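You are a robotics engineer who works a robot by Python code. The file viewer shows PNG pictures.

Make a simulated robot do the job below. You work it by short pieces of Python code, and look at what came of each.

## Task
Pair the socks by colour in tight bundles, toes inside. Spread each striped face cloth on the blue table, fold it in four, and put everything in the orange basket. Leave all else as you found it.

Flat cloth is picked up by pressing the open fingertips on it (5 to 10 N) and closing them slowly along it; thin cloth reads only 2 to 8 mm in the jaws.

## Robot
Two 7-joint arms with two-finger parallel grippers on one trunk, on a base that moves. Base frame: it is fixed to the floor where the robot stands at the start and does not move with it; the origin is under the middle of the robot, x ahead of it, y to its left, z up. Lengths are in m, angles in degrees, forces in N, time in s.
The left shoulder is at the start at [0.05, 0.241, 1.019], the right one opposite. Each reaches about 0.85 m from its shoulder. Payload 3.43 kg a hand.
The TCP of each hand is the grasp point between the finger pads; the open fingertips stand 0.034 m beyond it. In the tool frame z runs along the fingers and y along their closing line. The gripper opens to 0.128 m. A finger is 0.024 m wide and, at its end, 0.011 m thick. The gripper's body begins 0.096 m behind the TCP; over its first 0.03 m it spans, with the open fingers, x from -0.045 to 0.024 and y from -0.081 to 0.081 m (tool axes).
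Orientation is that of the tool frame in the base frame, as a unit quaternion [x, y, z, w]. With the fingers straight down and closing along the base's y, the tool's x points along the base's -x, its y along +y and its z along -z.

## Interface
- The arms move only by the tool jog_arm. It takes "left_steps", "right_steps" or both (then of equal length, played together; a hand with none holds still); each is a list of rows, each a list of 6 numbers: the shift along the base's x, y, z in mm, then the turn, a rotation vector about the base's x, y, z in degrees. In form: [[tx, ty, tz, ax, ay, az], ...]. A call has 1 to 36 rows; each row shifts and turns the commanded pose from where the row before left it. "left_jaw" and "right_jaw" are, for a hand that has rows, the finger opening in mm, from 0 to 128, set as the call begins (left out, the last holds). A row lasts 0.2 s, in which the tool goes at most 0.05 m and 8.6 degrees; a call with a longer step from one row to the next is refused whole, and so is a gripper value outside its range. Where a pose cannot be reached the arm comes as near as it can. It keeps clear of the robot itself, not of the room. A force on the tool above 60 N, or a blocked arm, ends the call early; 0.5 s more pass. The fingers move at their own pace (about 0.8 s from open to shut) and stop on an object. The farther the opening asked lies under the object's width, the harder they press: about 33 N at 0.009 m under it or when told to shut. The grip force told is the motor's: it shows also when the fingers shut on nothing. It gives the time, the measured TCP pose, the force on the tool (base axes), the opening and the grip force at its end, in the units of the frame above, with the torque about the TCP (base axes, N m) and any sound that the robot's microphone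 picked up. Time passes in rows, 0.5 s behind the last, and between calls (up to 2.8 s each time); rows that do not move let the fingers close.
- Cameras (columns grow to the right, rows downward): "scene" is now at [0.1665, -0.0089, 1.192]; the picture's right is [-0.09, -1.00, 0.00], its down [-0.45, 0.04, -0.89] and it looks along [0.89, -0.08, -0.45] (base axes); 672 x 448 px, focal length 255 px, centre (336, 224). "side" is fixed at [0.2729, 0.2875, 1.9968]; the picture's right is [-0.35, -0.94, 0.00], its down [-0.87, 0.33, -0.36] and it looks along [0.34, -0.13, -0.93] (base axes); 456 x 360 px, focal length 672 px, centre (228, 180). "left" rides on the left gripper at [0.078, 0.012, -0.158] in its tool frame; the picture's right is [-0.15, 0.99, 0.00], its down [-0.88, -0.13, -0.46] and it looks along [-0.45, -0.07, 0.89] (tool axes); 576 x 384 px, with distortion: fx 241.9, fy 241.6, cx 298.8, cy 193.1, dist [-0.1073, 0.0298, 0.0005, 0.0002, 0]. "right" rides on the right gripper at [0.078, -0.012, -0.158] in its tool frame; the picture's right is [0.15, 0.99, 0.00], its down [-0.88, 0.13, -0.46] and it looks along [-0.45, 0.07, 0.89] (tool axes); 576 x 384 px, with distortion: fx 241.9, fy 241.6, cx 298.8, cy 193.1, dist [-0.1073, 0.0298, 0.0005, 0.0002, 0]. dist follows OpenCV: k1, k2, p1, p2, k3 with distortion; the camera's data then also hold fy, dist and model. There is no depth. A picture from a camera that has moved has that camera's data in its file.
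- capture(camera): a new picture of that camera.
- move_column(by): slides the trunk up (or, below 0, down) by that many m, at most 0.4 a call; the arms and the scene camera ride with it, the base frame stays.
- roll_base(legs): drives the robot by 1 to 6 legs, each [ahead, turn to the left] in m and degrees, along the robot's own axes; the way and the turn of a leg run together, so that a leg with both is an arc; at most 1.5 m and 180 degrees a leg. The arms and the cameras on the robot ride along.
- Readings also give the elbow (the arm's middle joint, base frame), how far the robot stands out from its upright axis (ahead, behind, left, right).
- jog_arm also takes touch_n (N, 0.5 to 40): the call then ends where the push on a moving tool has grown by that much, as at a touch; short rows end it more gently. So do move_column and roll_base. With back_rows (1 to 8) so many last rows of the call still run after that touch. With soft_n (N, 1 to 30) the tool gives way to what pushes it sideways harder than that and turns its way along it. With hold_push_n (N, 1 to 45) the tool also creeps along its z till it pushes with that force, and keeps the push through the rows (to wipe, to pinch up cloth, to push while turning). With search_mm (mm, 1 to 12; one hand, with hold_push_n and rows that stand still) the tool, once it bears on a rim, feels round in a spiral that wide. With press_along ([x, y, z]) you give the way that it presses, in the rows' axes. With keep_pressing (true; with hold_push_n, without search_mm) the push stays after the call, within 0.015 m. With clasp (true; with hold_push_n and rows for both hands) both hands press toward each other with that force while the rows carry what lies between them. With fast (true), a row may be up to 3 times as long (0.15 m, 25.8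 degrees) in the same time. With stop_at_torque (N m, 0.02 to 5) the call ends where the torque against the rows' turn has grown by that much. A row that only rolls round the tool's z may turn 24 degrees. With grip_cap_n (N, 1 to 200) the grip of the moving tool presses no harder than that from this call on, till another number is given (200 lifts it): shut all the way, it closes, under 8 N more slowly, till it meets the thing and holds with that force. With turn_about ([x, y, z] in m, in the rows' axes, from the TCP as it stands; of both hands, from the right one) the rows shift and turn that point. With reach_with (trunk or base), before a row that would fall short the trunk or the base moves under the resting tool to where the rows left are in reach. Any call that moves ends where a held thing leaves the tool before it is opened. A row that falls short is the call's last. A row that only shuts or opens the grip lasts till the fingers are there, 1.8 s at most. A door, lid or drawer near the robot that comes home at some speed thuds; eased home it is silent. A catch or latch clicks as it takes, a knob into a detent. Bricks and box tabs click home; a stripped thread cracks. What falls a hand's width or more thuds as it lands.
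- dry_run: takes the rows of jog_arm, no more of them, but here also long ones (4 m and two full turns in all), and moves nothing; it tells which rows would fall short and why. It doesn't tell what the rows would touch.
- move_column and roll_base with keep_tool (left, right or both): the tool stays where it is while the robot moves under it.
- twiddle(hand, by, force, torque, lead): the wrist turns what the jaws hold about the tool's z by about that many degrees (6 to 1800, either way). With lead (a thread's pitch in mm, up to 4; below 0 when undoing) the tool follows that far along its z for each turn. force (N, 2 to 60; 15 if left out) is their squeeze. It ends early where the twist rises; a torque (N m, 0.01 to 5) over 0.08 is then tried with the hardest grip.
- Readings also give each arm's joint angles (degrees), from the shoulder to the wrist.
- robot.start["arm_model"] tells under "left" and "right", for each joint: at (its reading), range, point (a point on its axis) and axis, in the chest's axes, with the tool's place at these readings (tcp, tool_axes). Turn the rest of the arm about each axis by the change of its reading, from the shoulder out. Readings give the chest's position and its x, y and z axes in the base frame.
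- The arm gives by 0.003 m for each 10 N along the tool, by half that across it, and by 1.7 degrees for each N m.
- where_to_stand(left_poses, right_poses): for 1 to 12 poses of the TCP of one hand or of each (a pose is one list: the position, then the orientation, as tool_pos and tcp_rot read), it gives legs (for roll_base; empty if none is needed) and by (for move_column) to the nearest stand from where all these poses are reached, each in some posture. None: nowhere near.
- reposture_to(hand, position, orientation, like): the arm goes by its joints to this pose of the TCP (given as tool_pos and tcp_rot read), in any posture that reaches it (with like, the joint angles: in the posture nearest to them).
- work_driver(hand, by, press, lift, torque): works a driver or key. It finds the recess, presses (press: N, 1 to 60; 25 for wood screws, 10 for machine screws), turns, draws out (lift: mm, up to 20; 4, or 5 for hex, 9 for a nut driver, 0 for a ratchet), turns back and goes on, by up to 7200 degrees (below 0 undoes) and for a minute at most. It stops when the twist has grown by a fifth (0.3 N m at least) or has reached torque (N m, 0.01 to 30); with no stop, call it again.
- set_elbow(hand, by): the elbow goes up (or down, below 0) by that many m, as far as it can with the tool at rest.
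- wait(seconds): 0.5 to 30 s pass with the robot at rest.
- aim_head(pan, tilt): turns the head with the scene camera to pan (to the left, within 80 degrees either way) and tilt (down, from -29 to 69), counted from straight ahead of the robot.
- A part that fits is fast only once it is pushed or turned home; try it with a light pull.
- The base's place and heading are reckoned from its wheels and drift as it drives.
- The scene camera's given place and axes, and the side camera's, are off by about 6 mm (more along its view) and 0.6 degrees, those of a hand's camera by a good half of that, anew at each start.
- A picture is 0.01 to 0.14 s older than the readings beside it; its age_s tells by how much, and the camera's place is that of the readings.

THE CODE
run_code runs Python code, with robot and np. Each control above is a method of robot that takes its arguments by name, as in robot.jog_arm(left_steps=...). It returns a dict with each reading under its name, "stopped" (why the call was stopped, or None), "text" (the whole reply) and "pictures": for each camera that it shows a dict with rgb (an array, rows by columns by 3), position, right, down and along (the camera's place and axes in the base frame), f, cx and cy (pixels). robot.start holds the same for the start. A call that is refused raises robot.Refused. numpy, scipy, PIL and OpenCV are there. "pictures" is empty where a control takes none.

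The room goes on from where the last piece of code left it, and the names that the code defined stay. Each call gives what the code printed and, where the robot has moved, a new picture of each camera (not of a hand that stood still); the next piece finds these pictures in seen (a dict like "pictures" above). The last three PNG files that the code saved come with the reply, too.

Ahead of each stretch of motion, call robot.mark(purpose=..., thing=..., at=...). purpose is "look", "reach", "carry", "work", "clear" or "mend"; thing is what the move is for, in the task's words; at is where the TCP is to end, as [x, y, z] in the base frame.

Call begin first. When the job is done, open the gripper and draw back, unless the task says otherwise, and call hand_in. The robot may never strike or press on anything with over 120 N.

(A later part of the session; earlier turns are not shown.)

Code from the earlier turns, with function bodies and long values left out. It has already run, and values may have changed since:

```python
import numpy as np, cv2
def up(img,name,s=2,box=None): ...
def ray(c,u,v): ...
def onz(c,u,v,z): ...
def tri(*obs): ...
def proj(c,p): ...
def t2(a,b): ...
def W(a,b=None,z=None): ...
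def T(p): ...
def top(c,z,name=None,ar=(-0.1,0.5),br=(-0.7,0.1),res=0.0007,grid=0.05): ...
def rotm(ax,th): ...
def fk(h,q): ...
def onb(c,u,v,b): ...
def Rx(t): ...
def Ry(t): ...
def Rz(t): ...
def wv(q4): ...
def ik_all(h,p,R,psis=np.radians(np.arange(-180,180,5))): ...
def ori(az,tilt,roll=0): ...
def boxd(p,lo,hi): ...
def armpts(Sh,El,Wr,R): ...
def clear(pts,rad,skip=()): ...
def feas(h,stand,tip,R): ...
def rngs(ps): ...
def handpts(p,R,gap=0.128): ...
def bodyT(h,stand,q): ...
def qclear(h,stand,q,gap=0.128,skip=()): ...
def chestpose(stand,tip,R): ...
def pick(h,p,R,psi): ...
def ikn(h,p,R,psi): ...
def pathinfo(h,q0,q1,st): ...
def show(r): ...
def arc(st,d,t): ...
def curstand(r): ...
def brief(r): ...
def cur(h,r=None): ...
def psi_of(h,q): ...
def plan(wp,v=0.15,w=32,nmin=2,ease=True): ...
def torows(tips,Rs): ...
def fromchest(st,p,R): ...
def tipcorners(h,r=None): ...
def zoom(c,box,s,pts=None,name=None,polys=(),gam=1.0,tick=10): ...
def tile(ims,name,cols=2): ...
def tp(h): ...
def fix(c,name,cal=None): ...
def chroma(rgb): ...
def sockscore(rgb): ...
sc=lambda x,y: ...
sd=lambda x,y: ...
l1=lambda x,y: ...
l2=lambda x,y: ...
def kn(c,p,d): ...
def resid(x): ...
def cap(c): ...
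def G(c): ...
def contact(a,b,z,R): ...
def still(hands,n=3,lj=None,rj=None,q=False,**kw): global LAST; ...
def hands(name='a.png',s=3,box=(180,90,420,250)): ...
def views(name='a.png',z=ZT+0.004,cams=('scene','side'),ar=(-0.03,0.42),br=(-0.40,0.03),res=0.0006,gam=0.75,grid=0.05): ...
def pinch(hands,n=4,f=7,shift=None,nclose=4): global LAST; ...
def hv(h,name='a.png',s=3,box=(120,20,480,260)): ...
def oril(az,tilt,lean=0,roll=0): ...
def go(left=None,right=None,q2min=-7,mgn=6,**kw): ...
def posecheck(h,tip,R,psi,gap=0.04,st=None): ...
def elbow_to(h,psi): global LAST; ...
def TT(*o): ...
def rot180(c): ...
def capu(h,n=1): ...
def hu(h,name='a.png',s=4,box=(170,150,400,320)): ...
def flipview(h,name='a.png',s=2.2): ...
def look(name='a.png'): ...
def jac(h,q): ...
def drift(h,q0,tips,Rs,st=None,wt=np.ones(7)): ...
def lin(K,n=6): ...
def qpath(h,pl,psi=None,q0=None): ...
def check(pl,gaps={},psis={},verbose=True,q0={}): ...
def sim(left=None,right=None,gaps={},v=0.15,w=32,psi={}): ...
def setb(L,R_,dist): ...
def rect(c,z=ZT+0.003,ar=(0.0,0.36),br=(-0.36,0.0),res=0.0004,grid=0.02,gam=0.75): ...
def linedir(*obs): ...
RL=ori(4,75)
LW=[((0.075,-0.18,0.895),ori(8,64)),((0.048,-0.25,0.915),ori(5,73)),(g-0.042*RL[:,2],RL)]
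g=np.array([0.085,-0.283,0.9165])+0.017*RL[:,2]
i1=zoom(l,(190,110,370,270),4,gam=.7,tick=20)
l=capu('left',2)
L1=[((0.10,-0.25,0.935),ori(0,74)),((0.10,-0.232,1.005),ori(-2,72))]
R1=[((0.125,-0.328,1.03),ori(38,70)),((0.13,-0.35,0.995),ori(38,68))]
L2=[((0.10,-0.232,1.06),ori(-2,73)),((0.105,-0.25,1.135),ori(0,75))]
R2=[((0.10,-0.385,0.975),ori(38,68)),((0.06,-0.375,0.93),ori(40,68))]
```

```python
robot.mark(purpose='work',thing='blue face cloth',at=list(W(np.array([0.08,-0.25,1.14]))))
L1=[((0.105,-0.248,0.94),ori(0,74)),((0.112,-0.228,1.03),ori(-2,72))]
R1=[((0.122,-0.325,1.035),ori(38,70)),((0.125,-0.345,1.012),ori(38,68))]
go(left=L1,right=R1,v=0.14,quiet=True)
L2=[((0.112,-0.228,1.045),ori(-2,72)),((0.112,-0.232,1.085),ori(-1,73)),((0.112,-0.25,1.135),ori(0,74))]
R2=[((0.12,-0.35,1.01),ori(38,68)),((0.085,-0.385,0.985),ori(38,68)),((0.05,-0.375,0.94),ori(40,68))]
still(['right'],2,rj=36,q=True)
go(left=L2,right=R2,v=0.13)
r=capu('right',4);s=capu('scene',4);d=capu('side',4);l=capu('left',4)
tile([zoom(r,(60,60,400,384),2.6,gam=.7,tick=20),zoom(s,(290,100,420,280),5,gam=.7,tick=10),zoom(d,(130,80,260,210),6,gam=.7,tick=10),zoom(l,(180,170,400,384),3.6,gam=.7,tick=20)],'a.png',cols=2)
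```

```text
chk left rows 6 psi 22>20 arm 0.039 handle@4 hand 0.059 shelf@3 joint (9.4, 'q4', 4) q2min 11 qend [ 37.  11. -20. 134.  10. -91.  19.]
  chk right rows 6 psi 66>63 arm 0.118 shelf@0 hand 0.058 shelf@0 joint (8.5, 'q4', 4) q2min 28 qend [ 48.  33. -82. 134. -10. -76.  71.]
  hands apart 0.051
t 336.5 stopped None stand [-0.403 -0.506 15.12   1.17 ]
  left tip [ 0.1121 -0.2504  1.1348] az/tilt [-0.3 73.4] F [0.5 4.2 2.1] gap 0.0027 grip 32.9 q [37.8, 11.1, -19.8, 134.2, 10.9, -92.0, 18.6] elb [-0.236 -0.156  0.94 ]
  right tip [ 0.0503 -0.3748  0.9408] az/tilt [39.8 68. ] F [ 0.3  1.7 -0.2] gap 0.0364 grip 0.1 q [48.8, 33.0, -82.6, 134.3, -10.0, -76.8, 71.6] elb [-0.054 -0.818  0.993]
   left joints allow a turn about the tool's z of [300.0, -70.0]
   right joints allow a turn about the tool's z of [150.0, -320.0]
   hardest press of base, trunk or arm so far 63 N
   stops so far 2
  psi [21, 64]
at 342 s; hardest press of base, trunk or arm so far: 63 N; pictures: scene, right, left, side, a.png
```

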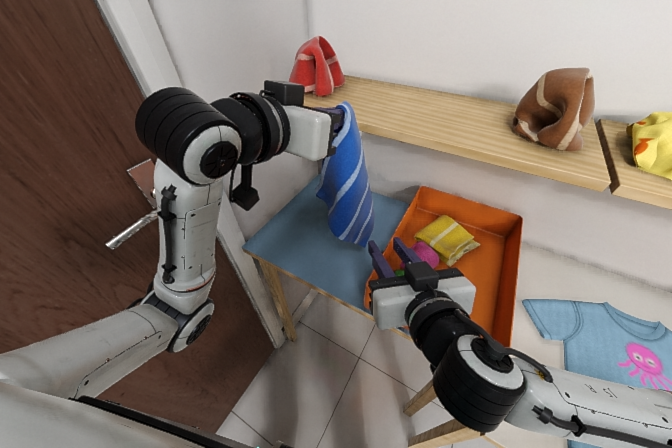

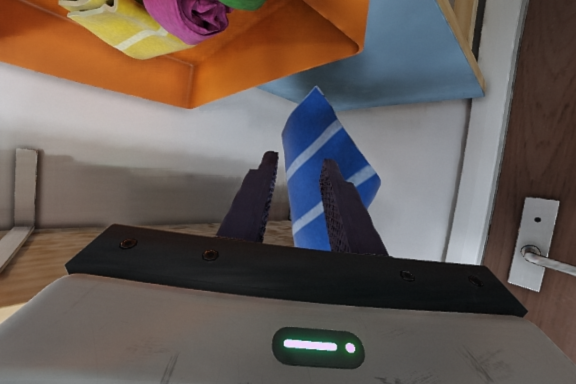

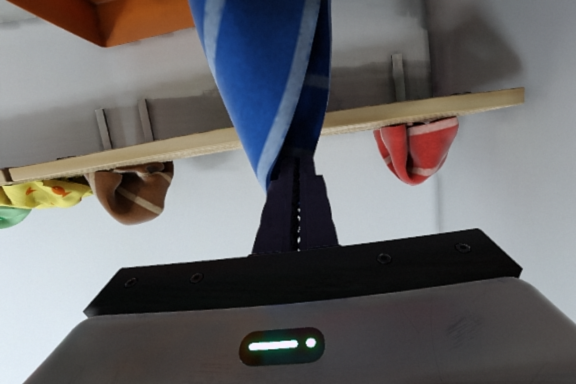

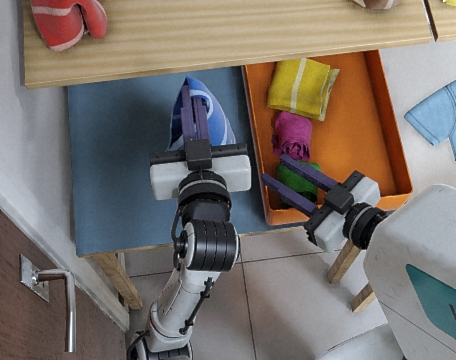

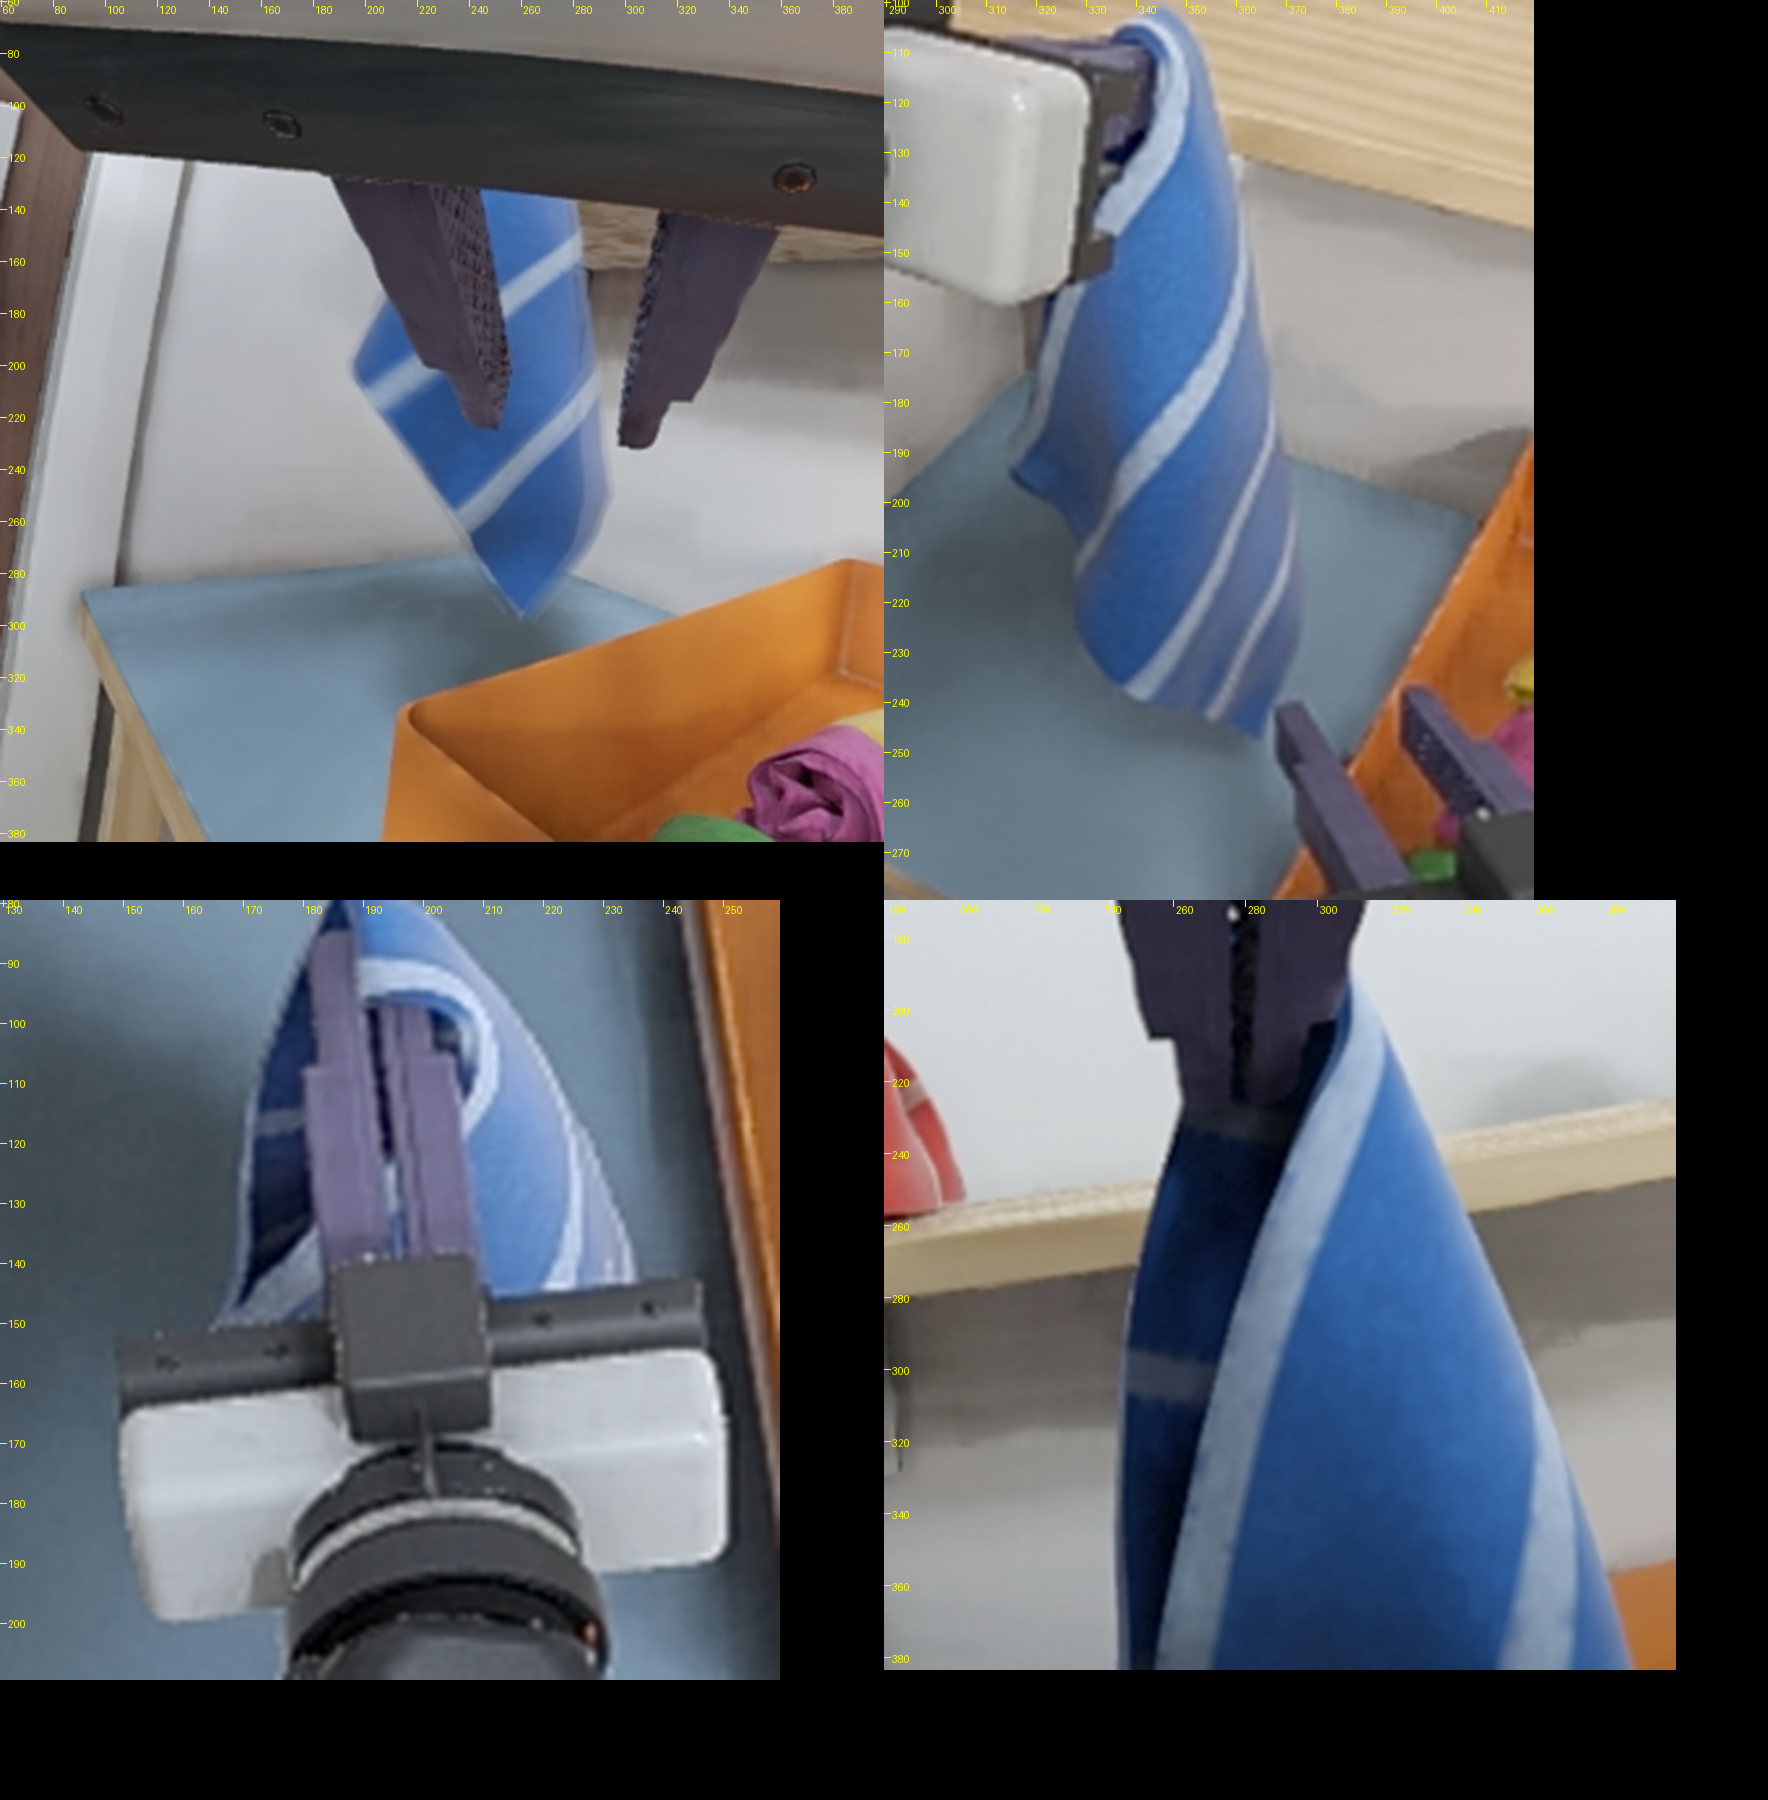

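```python
LW=[((0.118,-0.24,1.125),ori(3,66,-55)),((0.125,-0.235,1.11),ori(6,58,-105))]
go(left=LW,w=40,q2min=-9)
LAST=robot.wait(seconds=1.0)
r=capu('right',2);s=capu('scene',2);d=capu('side',2);l=capu('left',2)
tile([zoom(r,(60,60,400,384),2.6,gam=.7,tick=20),zoom(s,(290,100,420,280),5,gam=.7,tick=10),zoom(d,(130,60,260,190),6,gam=.7,tick=10),zoom(l,(80,120,400,384),3,gam=.7,tick=20)],'a.png',cols=2)
```

```text
left q2 min -29.2 margins [103.  -6. 127.  10. 143.  10.  86.]
Traceback (most recent call last):
  File "code150", line 2, in <module>
    go(left=LW,w=40,q2min=-9)
    ~~^^^^^^^^^^^^^^^^^^^^^^^
  File "code52", line 12, in go
    if bad and not kw.get('dry'): raise RuntimeError('left arm near its limits: not run')
                                  ^^^^^^^^^^^^^^^^^^^^^^^^^^^^^^^^^^^^^^^^^^^^^^^^^^^^^^^
RuntimeError: left arm near its limits: not run
at 342 s; hardest press of base, trunk or arm so far: 63 N; pictures: none, as the robot has not moved
```

```python
for b,az,ro,tl_ in((-0.18,0,-90,60),(-0.16,0,-90,60),(-0.18,-8,-90,60),(-0.16,-5,-100,58),(-0.19,-10,-80,58)):
    print(b,az,ro);sim([((0.118,(b-0.25)/2,1.125),ori(az/2,67,ro/2)),((0.125,b,1.105),ori(az,tl_,ro))],None,w=40)
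```

```text
-0.18 0 -90
  chk left rows 13 psi 21>-19 arm 0.037 handle@0 hand 0.045 shelf@13 joint (6.5, 'q2', 13) q2min -17 qend [  44.  -17.    9.  123.   -1. -108.   69.]
  hands apart 0.127
-0.16 0 -90
  chk left rows 13 psi 21>-19 arm 0.037 handle@0 hand 0.045 shelf@13 joint (7.1, 'q6', 13) q2min -14 qend [  45.  -14.   12.  122.    2. -108.   68.]
  hands apart 0.130
-0.18 -8 -90
  chk left rows 13 psi 21>-19 arm 0.037 handle@0 hand 0.045 shelf@13 joint (4.6, 'q6', 13) q2min -13 qend [  46.  -13.   14.  120.   10. -110.   65.]
  hands apart 0.133
-0.16 -5 -100
  chk left rows 14 psi 21>-23 arm 0.037 handle@0 hand 0.044 shelf@14 joint (3.0, 'q6', 14) q2min -15 qend [  48.  -15.   17.  119.    5. -112.   72.]
  hands apart 0.132
-0.19 -10 -80
  chk left rows 12 psi 21>-15 arm 0.037 handle@0 hand 0.045 shelf@12 joint (2.9, 'q6', 12) q2min -10 qend [  46.  -10.   11.  119.   14. -112.   59.]
  hands apart 0.134
at 342 s; hardest press of base, trunk or arm so far: 63 N; pictures: none, as the robot has not moved
```

```python
LW=[((0.118,-0.20,1.125),ori(-1,68,-42)),((0.125,-0.16,1.105),ori(-3,63,-88))]
go(left=LW,w=40,q2min=-14)
r=capu('right',2);s=capu('scene',2);d=capu('side',2);l=capu('left',2)
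tile([zoom(r,(60,60,400,384),2.6,gam=.7,tick=20),zoom(s,(260,90,390,270),5,gam=.7,tick=10),zoom(d,(80,60,210,190),6,gam=.7,tick=10),zoom(l,(80,120,400,384),3,gam=.7,tick=20)],'a.png',cols=2)
```

```text
chk left rows 13 psi 21>-19 arm 0.037 handle@0 hand 0.045 shelf@13 joint (9.4, 'q6', 13) q2min -13 qend [  43.  -13.   14.  123.    9. -106.   65.]
  hands apart 0.134
t 344.9 stopped None stand [-0.403 -0.505 15.12   1.169]
  left tip [ 0.1247 -0.1599  1.1046] az/tilt [-2.4 62.8] F [-1.   2.7  3.2] gap 0.0024 grip 32.4 q [41.7, -7.9, 10.2, 122.8, 11.8, -104.7, 70.2] elb [-0.196 -0.24   0.953]
  right tip [ 0.0503 -0.375   0.9407] az/tilt [39.8 68. ] F [ 1.1  2.9 -1.6] gap 0.0364 grip 0.0 q [48.9, 33.0, -82.5, 134.4, -9.7, -77.0, 71.5] elb [-0.053 -0.818  0.993]
   left joints allow a turn about the tool's z of [310.0, -20.0]
   hardest press of base, trunk or arm so far 63 N
   stops so far 2
  psi [-13, 64]
at 348 s; hardest press of base, trunk or arm so far: 63 N; pictures: scene, left, side, a.png
```

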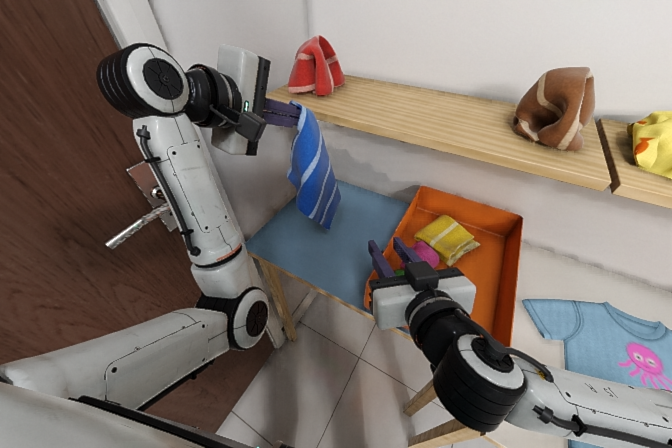

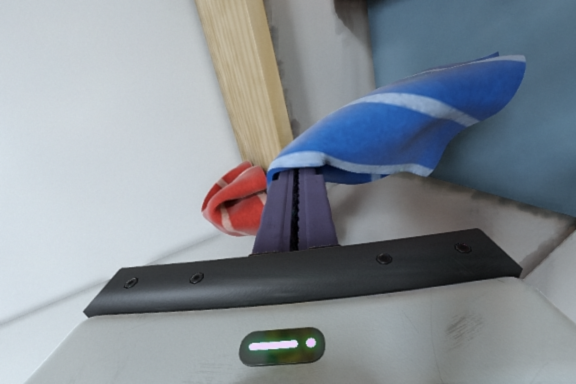

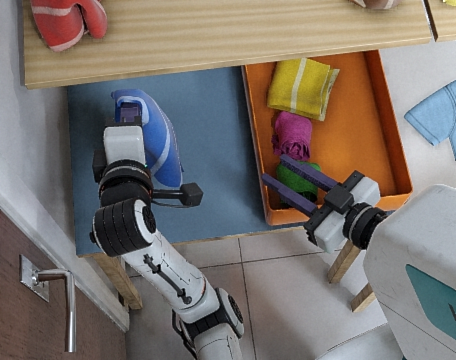

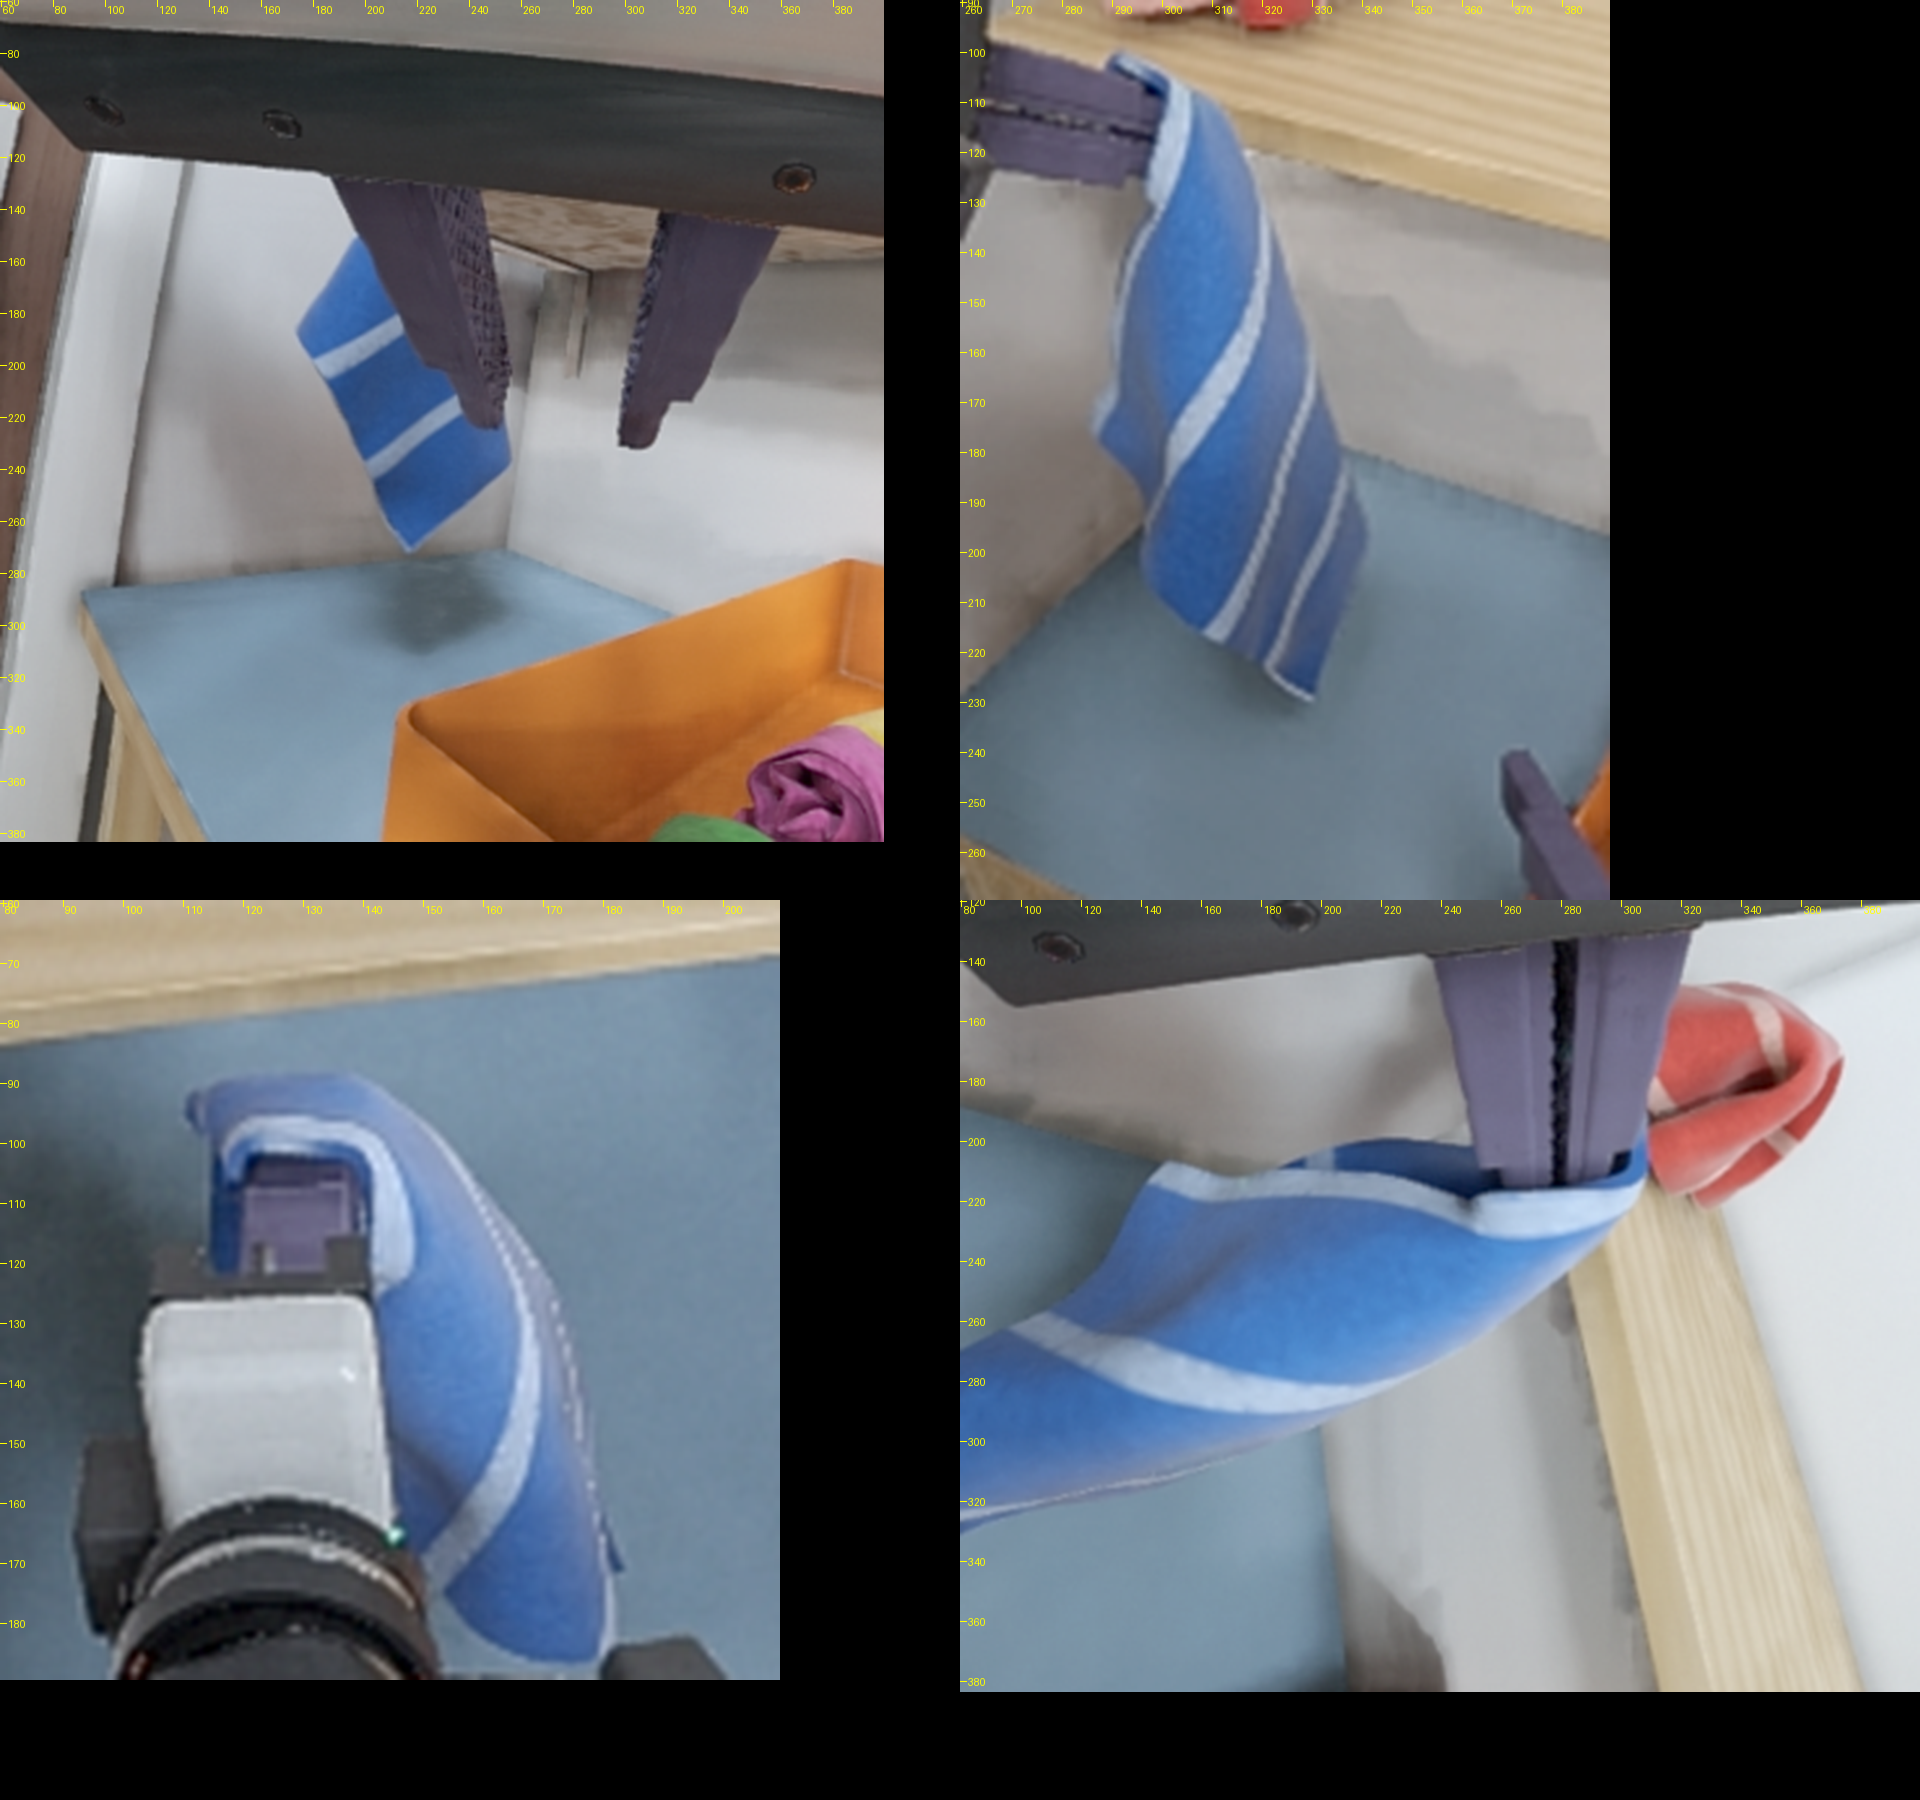

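```python
s=capu('scene',4);l=capu('left',4);r=capu('right',4)
tile([zoom(s,(278,150,345,235),11,gam=.7,tick=10),zoom(l,(40,190,200,345),6,gam=.7,tick=10)],'a.png')
print('Q',TT((s,286,175.5),(l,143,213)),'stripe1 end',TT((s,296.5,195),(l,97,263)),'R',TT((s,330,229.5),(r,217,271)))
print('hem dir',linedir((s,(286,174),(290,160)),(l,(147,207),(175,211))),'v dir',linedir((s,(286.5,177),(295,186)),(l,(142,213),(125,245))))
print('R edges',linedir((s,(330,229.5),(321,223)),(r,(217,271),(208,260))),linedir((s,(330,229.5),(338,208)),(r,(217,271),(250,242))))
```

```text
Q (array([ 0.0843, -0.1286,  0.9875]), [0.0009, 0.0009]) stripe1 end (array([ 0.0547, -0.1749,  0.9729]), [0.0002, 0.0002]) R (array([ 0.106 , -0.2225,  0.8454]), [0.0001, 0.0001])
hem dir [-0.04 -0.42  0.91] v dir [-0.43 -0.9   0.01]
R edges [0.07 0.96 0.26] [0.82 0.07 0.56]
at 348 s; hardest press of base, trunk or arm so far: 63 N; pictures: a.png
```

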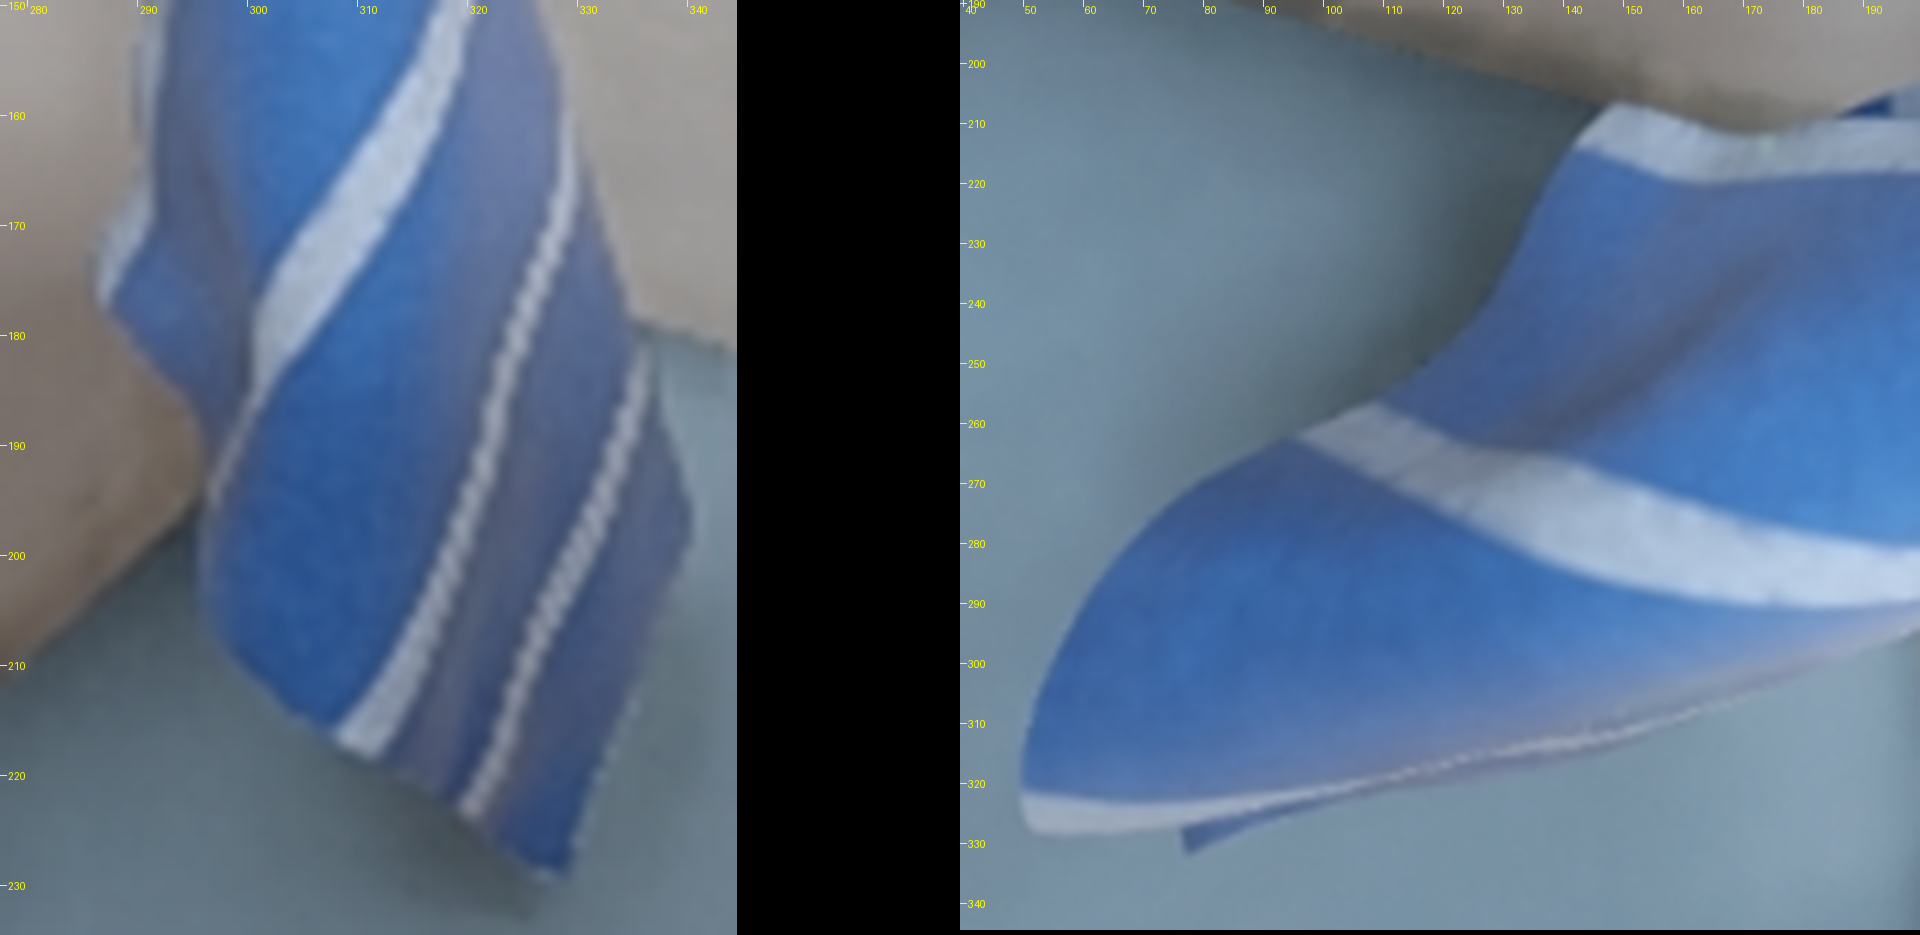

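```python
print('R',TT((s,330,229.5),(r,217,271),(l,77,331)),'stripe3 end',TT((s,320.5,223),(r,202,241)),'stripe2 end',TT((s,309.5,217),(r,182,200),(l,50,325)),'far edge',TT((s,340.5,197),(r,256,236)))
zoom(r,(160,170,280,290),8,gam=.7,tick=10,name='a.png')
LW=[((0.122,-0.165,1.13),ori(-3,68,-88)),((0.12,-0.17,1.15),ori(-3,72,-88))]
for az in(35,45):
    RW=[((0.06,-0.335,0.935),ori(az,70,-90)),((0.065,-0.262,0.905),ori(az,72,-180))]
    sim(LW,RW,gaps={'right':44},w=42)
```

```text
R (array([ 0.1068, -0.2208,  0.8444]), [0.001, 0.0006, 0.001]) stripe3 end (array([ 0.0801, -0.2131,  0.8869]), [0.0001, 0.0001]) stripe2 end (array([ 0.0412, -0.2141,  0.9401]), [0.0005, 0.0002, 0.0007]) far edge (array([ 0.1778, -0.2138,  0.8957]), [0.0025, 0.0025])
  chk left rows 23 psi -13>-15 arm 0.094 handle@0 hand 0.045 shelf@0 joint (10.2, 'q6', 0) q2min -10 qend [  42.  -10.   11.  127.   14. -101.   70.]
  chk right rows 23 psi 64>125 arm 0.085 shelf@13 hand 0.052 bL@13 joint (9.6, 'q4', 0) q2min -9 qend [  98.   -9. -132.  108.   11.  -82.  -47.]
  hands apart 0.137
  chk left rows 24 psi -13>-15 arm 0.094 handle@0 hand 0.045 shelf@0 joint (10.2, 'q6', 0) q2min -10 qend [  42.  -10.   11.  127.   14. -101.   70.]
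  chk right rows 24 psi 64>129 arm 0.085 shelf@15 hand 0.050 bF@20 joint (9.6, 'q4', 0) q2min -3 qend [ 100.   -3. -135.  111.    0.  -73.  -46.]
  hands apart 0.153
at 348 s; hardest press of base, trunk or arm so far: 63 N; pictures: a.png
```

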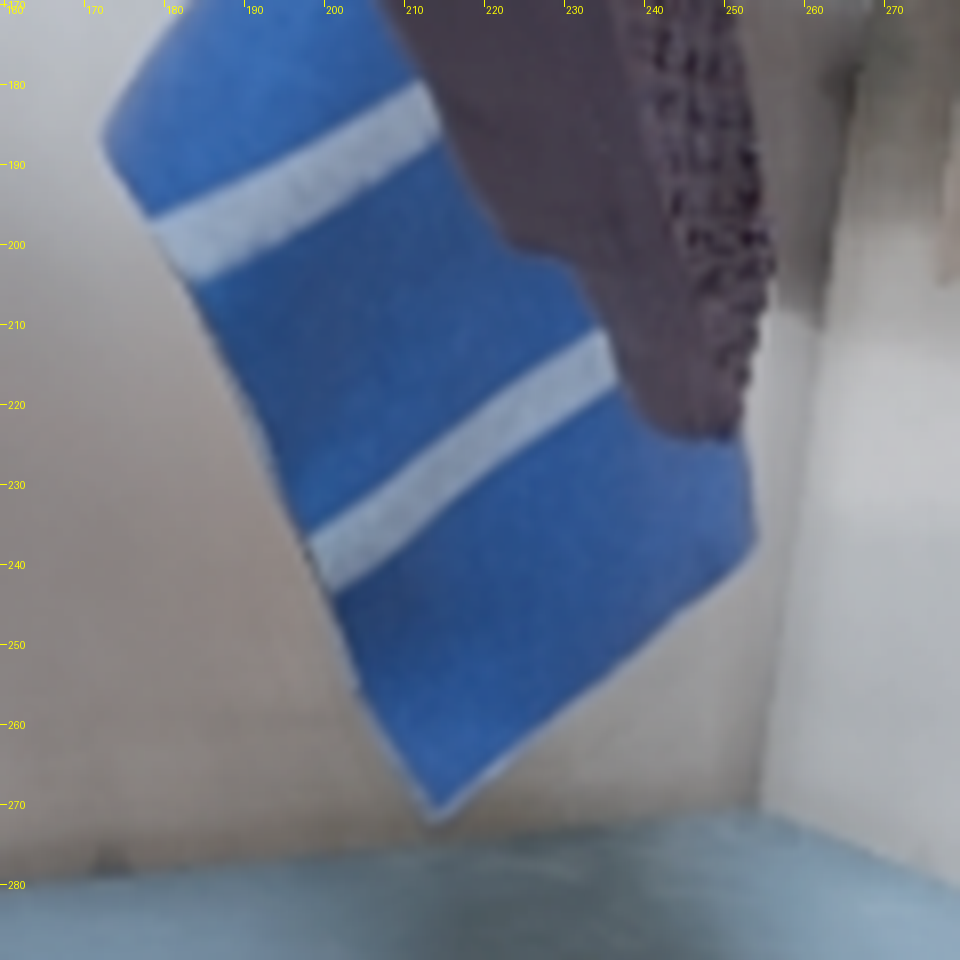

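```python
LW=[((0.122,-0.17,1.13),ori(-3,67,-86)),((0.122,-0.182,1.15),ori(-4,70,-82))]
Rc=np.array([0.1068,-0.2208,0.8444])+[-0.003,-0.022,0.045]
for p in(64,45):
  for az in(25,32):
    RR=ori(az,74,-180);g=Rc+[0,0,0.008]+0.017*RR[:,2]
    RW=[((0.06,-0.335,0.935),ori(35,70,-90)),(g-0.05*RR[:,2],RR)]
    print(p,az);sim(LW+[LW[-1]],RW+[(g,RR)],gaps={'right':44},w=42,psi={'right':p})
```

```text
64 25
  chk left rows 25 psi -13>-12 arm 0.094 handle@0 hand 0.045 shelf@0 joint (10.2, 'q6', 0) q2min -8 qend [  43.   -8.    8.  126.   14. -103.   67.]
  chk right rows 25 psi 64>123 arm 0.081 bF@25 hand 0.041 bL@25 joint (7.9, 'q2', 23) q2min -15 qend [  92.  -15. -131.   89.   17.  -81.  -50.]
  hands apart 0.122
64 32
  chk left rows 25 psi -13>-12 arm 0.094 handle@0 hand 0.045 shelf@0 joint (10.2, 'q6', 0) q2min -8 qend [  43.   -8.    8.  126.   14. -103.   67.]
  chk right rows 25 psi 64>127 arm 0.071 bF@25 hand 0.041 bL@25 joint (9.6, 'q4', 0) q2min -12 qend [  94.  -12. -133.   93.   11.  -76.  -48.]
  hands apart 0.132
45 25
  chk left rows 25 psi -13>-12 arm 0.094 handle@0 hand 0.045 shelf@0 joint (10.2, 'q6', 0) q2min -8 qend [  43.   -8.    8.  126.   14. -103.   67.]
  chk right rows 25 psi 45>102 arm 0.081 bF@25 hand 0.041 bL@25 joint (9.6, 'q4', 0) q2min -7 qend [  79.   -7. -118.   89.    4.  -84.  -65.]
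  hands apart 0.122
45 32
  chk left rows 25 psi -13>-12 arm 0.094 handle@0 hand 0.045 shelf@0 joint (10.2, 'q6', 0) q2min -8 qend [  43.   -8.    8.  126.   14. -103.   67.]
  chk right rows 25 psi 45>105 arm 0.071 bF@25 hand 0.041 bL@25 joint (9.6, 'q4', 0) q2min -2 qend [  81.   -2. -119.   93.   -0.  -77.  -64.]
  hands apart 0.132
at 348 s; hardest press of base, trunk or arm so far: 63 N; pictures: none, as the robot has not moved
```

```python
RR=ori(28,74,-180);g=Rc+[0,0,0.008]+0.017*RR[:,2]
robot.mark(purpose='reach',thing='blue face cloth',at=list(W(g-0.034*RR[:,2])))
elbow_to('right',38)
RW=[((0.06,-0.335,0.935),ori(35,70,-90)),(g-0.058*RR[:,2],RR)]
go(left=LW,right=RW,rj=46,w=42,q2min=-12)
r=capu('right',2);s=capu('scene',2);l=capu('left',2)
tile([zoom(r,(160,120,400,330),4,gam=.7,tick=20),zoom(s,(270,120,400,250),6,gam=.7,tick=10),zoom(l,(20,220,180,384),4,gam=.7,tick=20)],'a.png',cols=2)
```

```text
elbow by -0.0832 psi 39 None
  chk left rows 23 psi -13>-12 arm 0.094 handle@0 hand 0.046 shelf@0 joint (10.3, 'q6', 0) q2min -8 qend [  43.   -8.    8.  126.   14. -103.   67.]
  chk right rows 23 psi 39>95 arm 0.085 white@0 hand 0.051 bL@13 joint (9.6, 'q4', 0) q2min -2 qend [  77.   -2. -115.  103.   -1.  -92.  -69.]
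  hands apart 0.125
t 354.0 stopped None stand [-0.403 -0.506 15.12   1.17 ]
  left tip [ 0.1222 -0.1821  1.1495] az/tilt [-4.3 69.8] F [-1.4  3.9  1.5] gap 0.0024 grip 32.0 q [43.1, -8.2, 8.4, 126.2, 14.5, -102.8, 66.9] elb [-0.191 -0.241  0.959]
  right tip [ 0.0689 -0.261   0.9091] az/tilt [27.8 74.1] F [ 0.3 -0.  -2.1] gap 0.0462 grip 0.1 q [76.3, -1.7, -114.3, 102.8, -2.1, -92.2, -69.5] elb [-0.011 -0.62   1.088]
   left joints allow a turn about the tool's z of [310.0, -20.0]
   right joints allow a turn about the tool's z of [220.0, -50.0]
   hardest press of base, trunk or arm so far 63 N
   stops so far 2
  psi [-12, 94]
at 356 s; hardest press of base, trunk or arm so far: 63 N; pictures: scene, right, left, side, a.png
```

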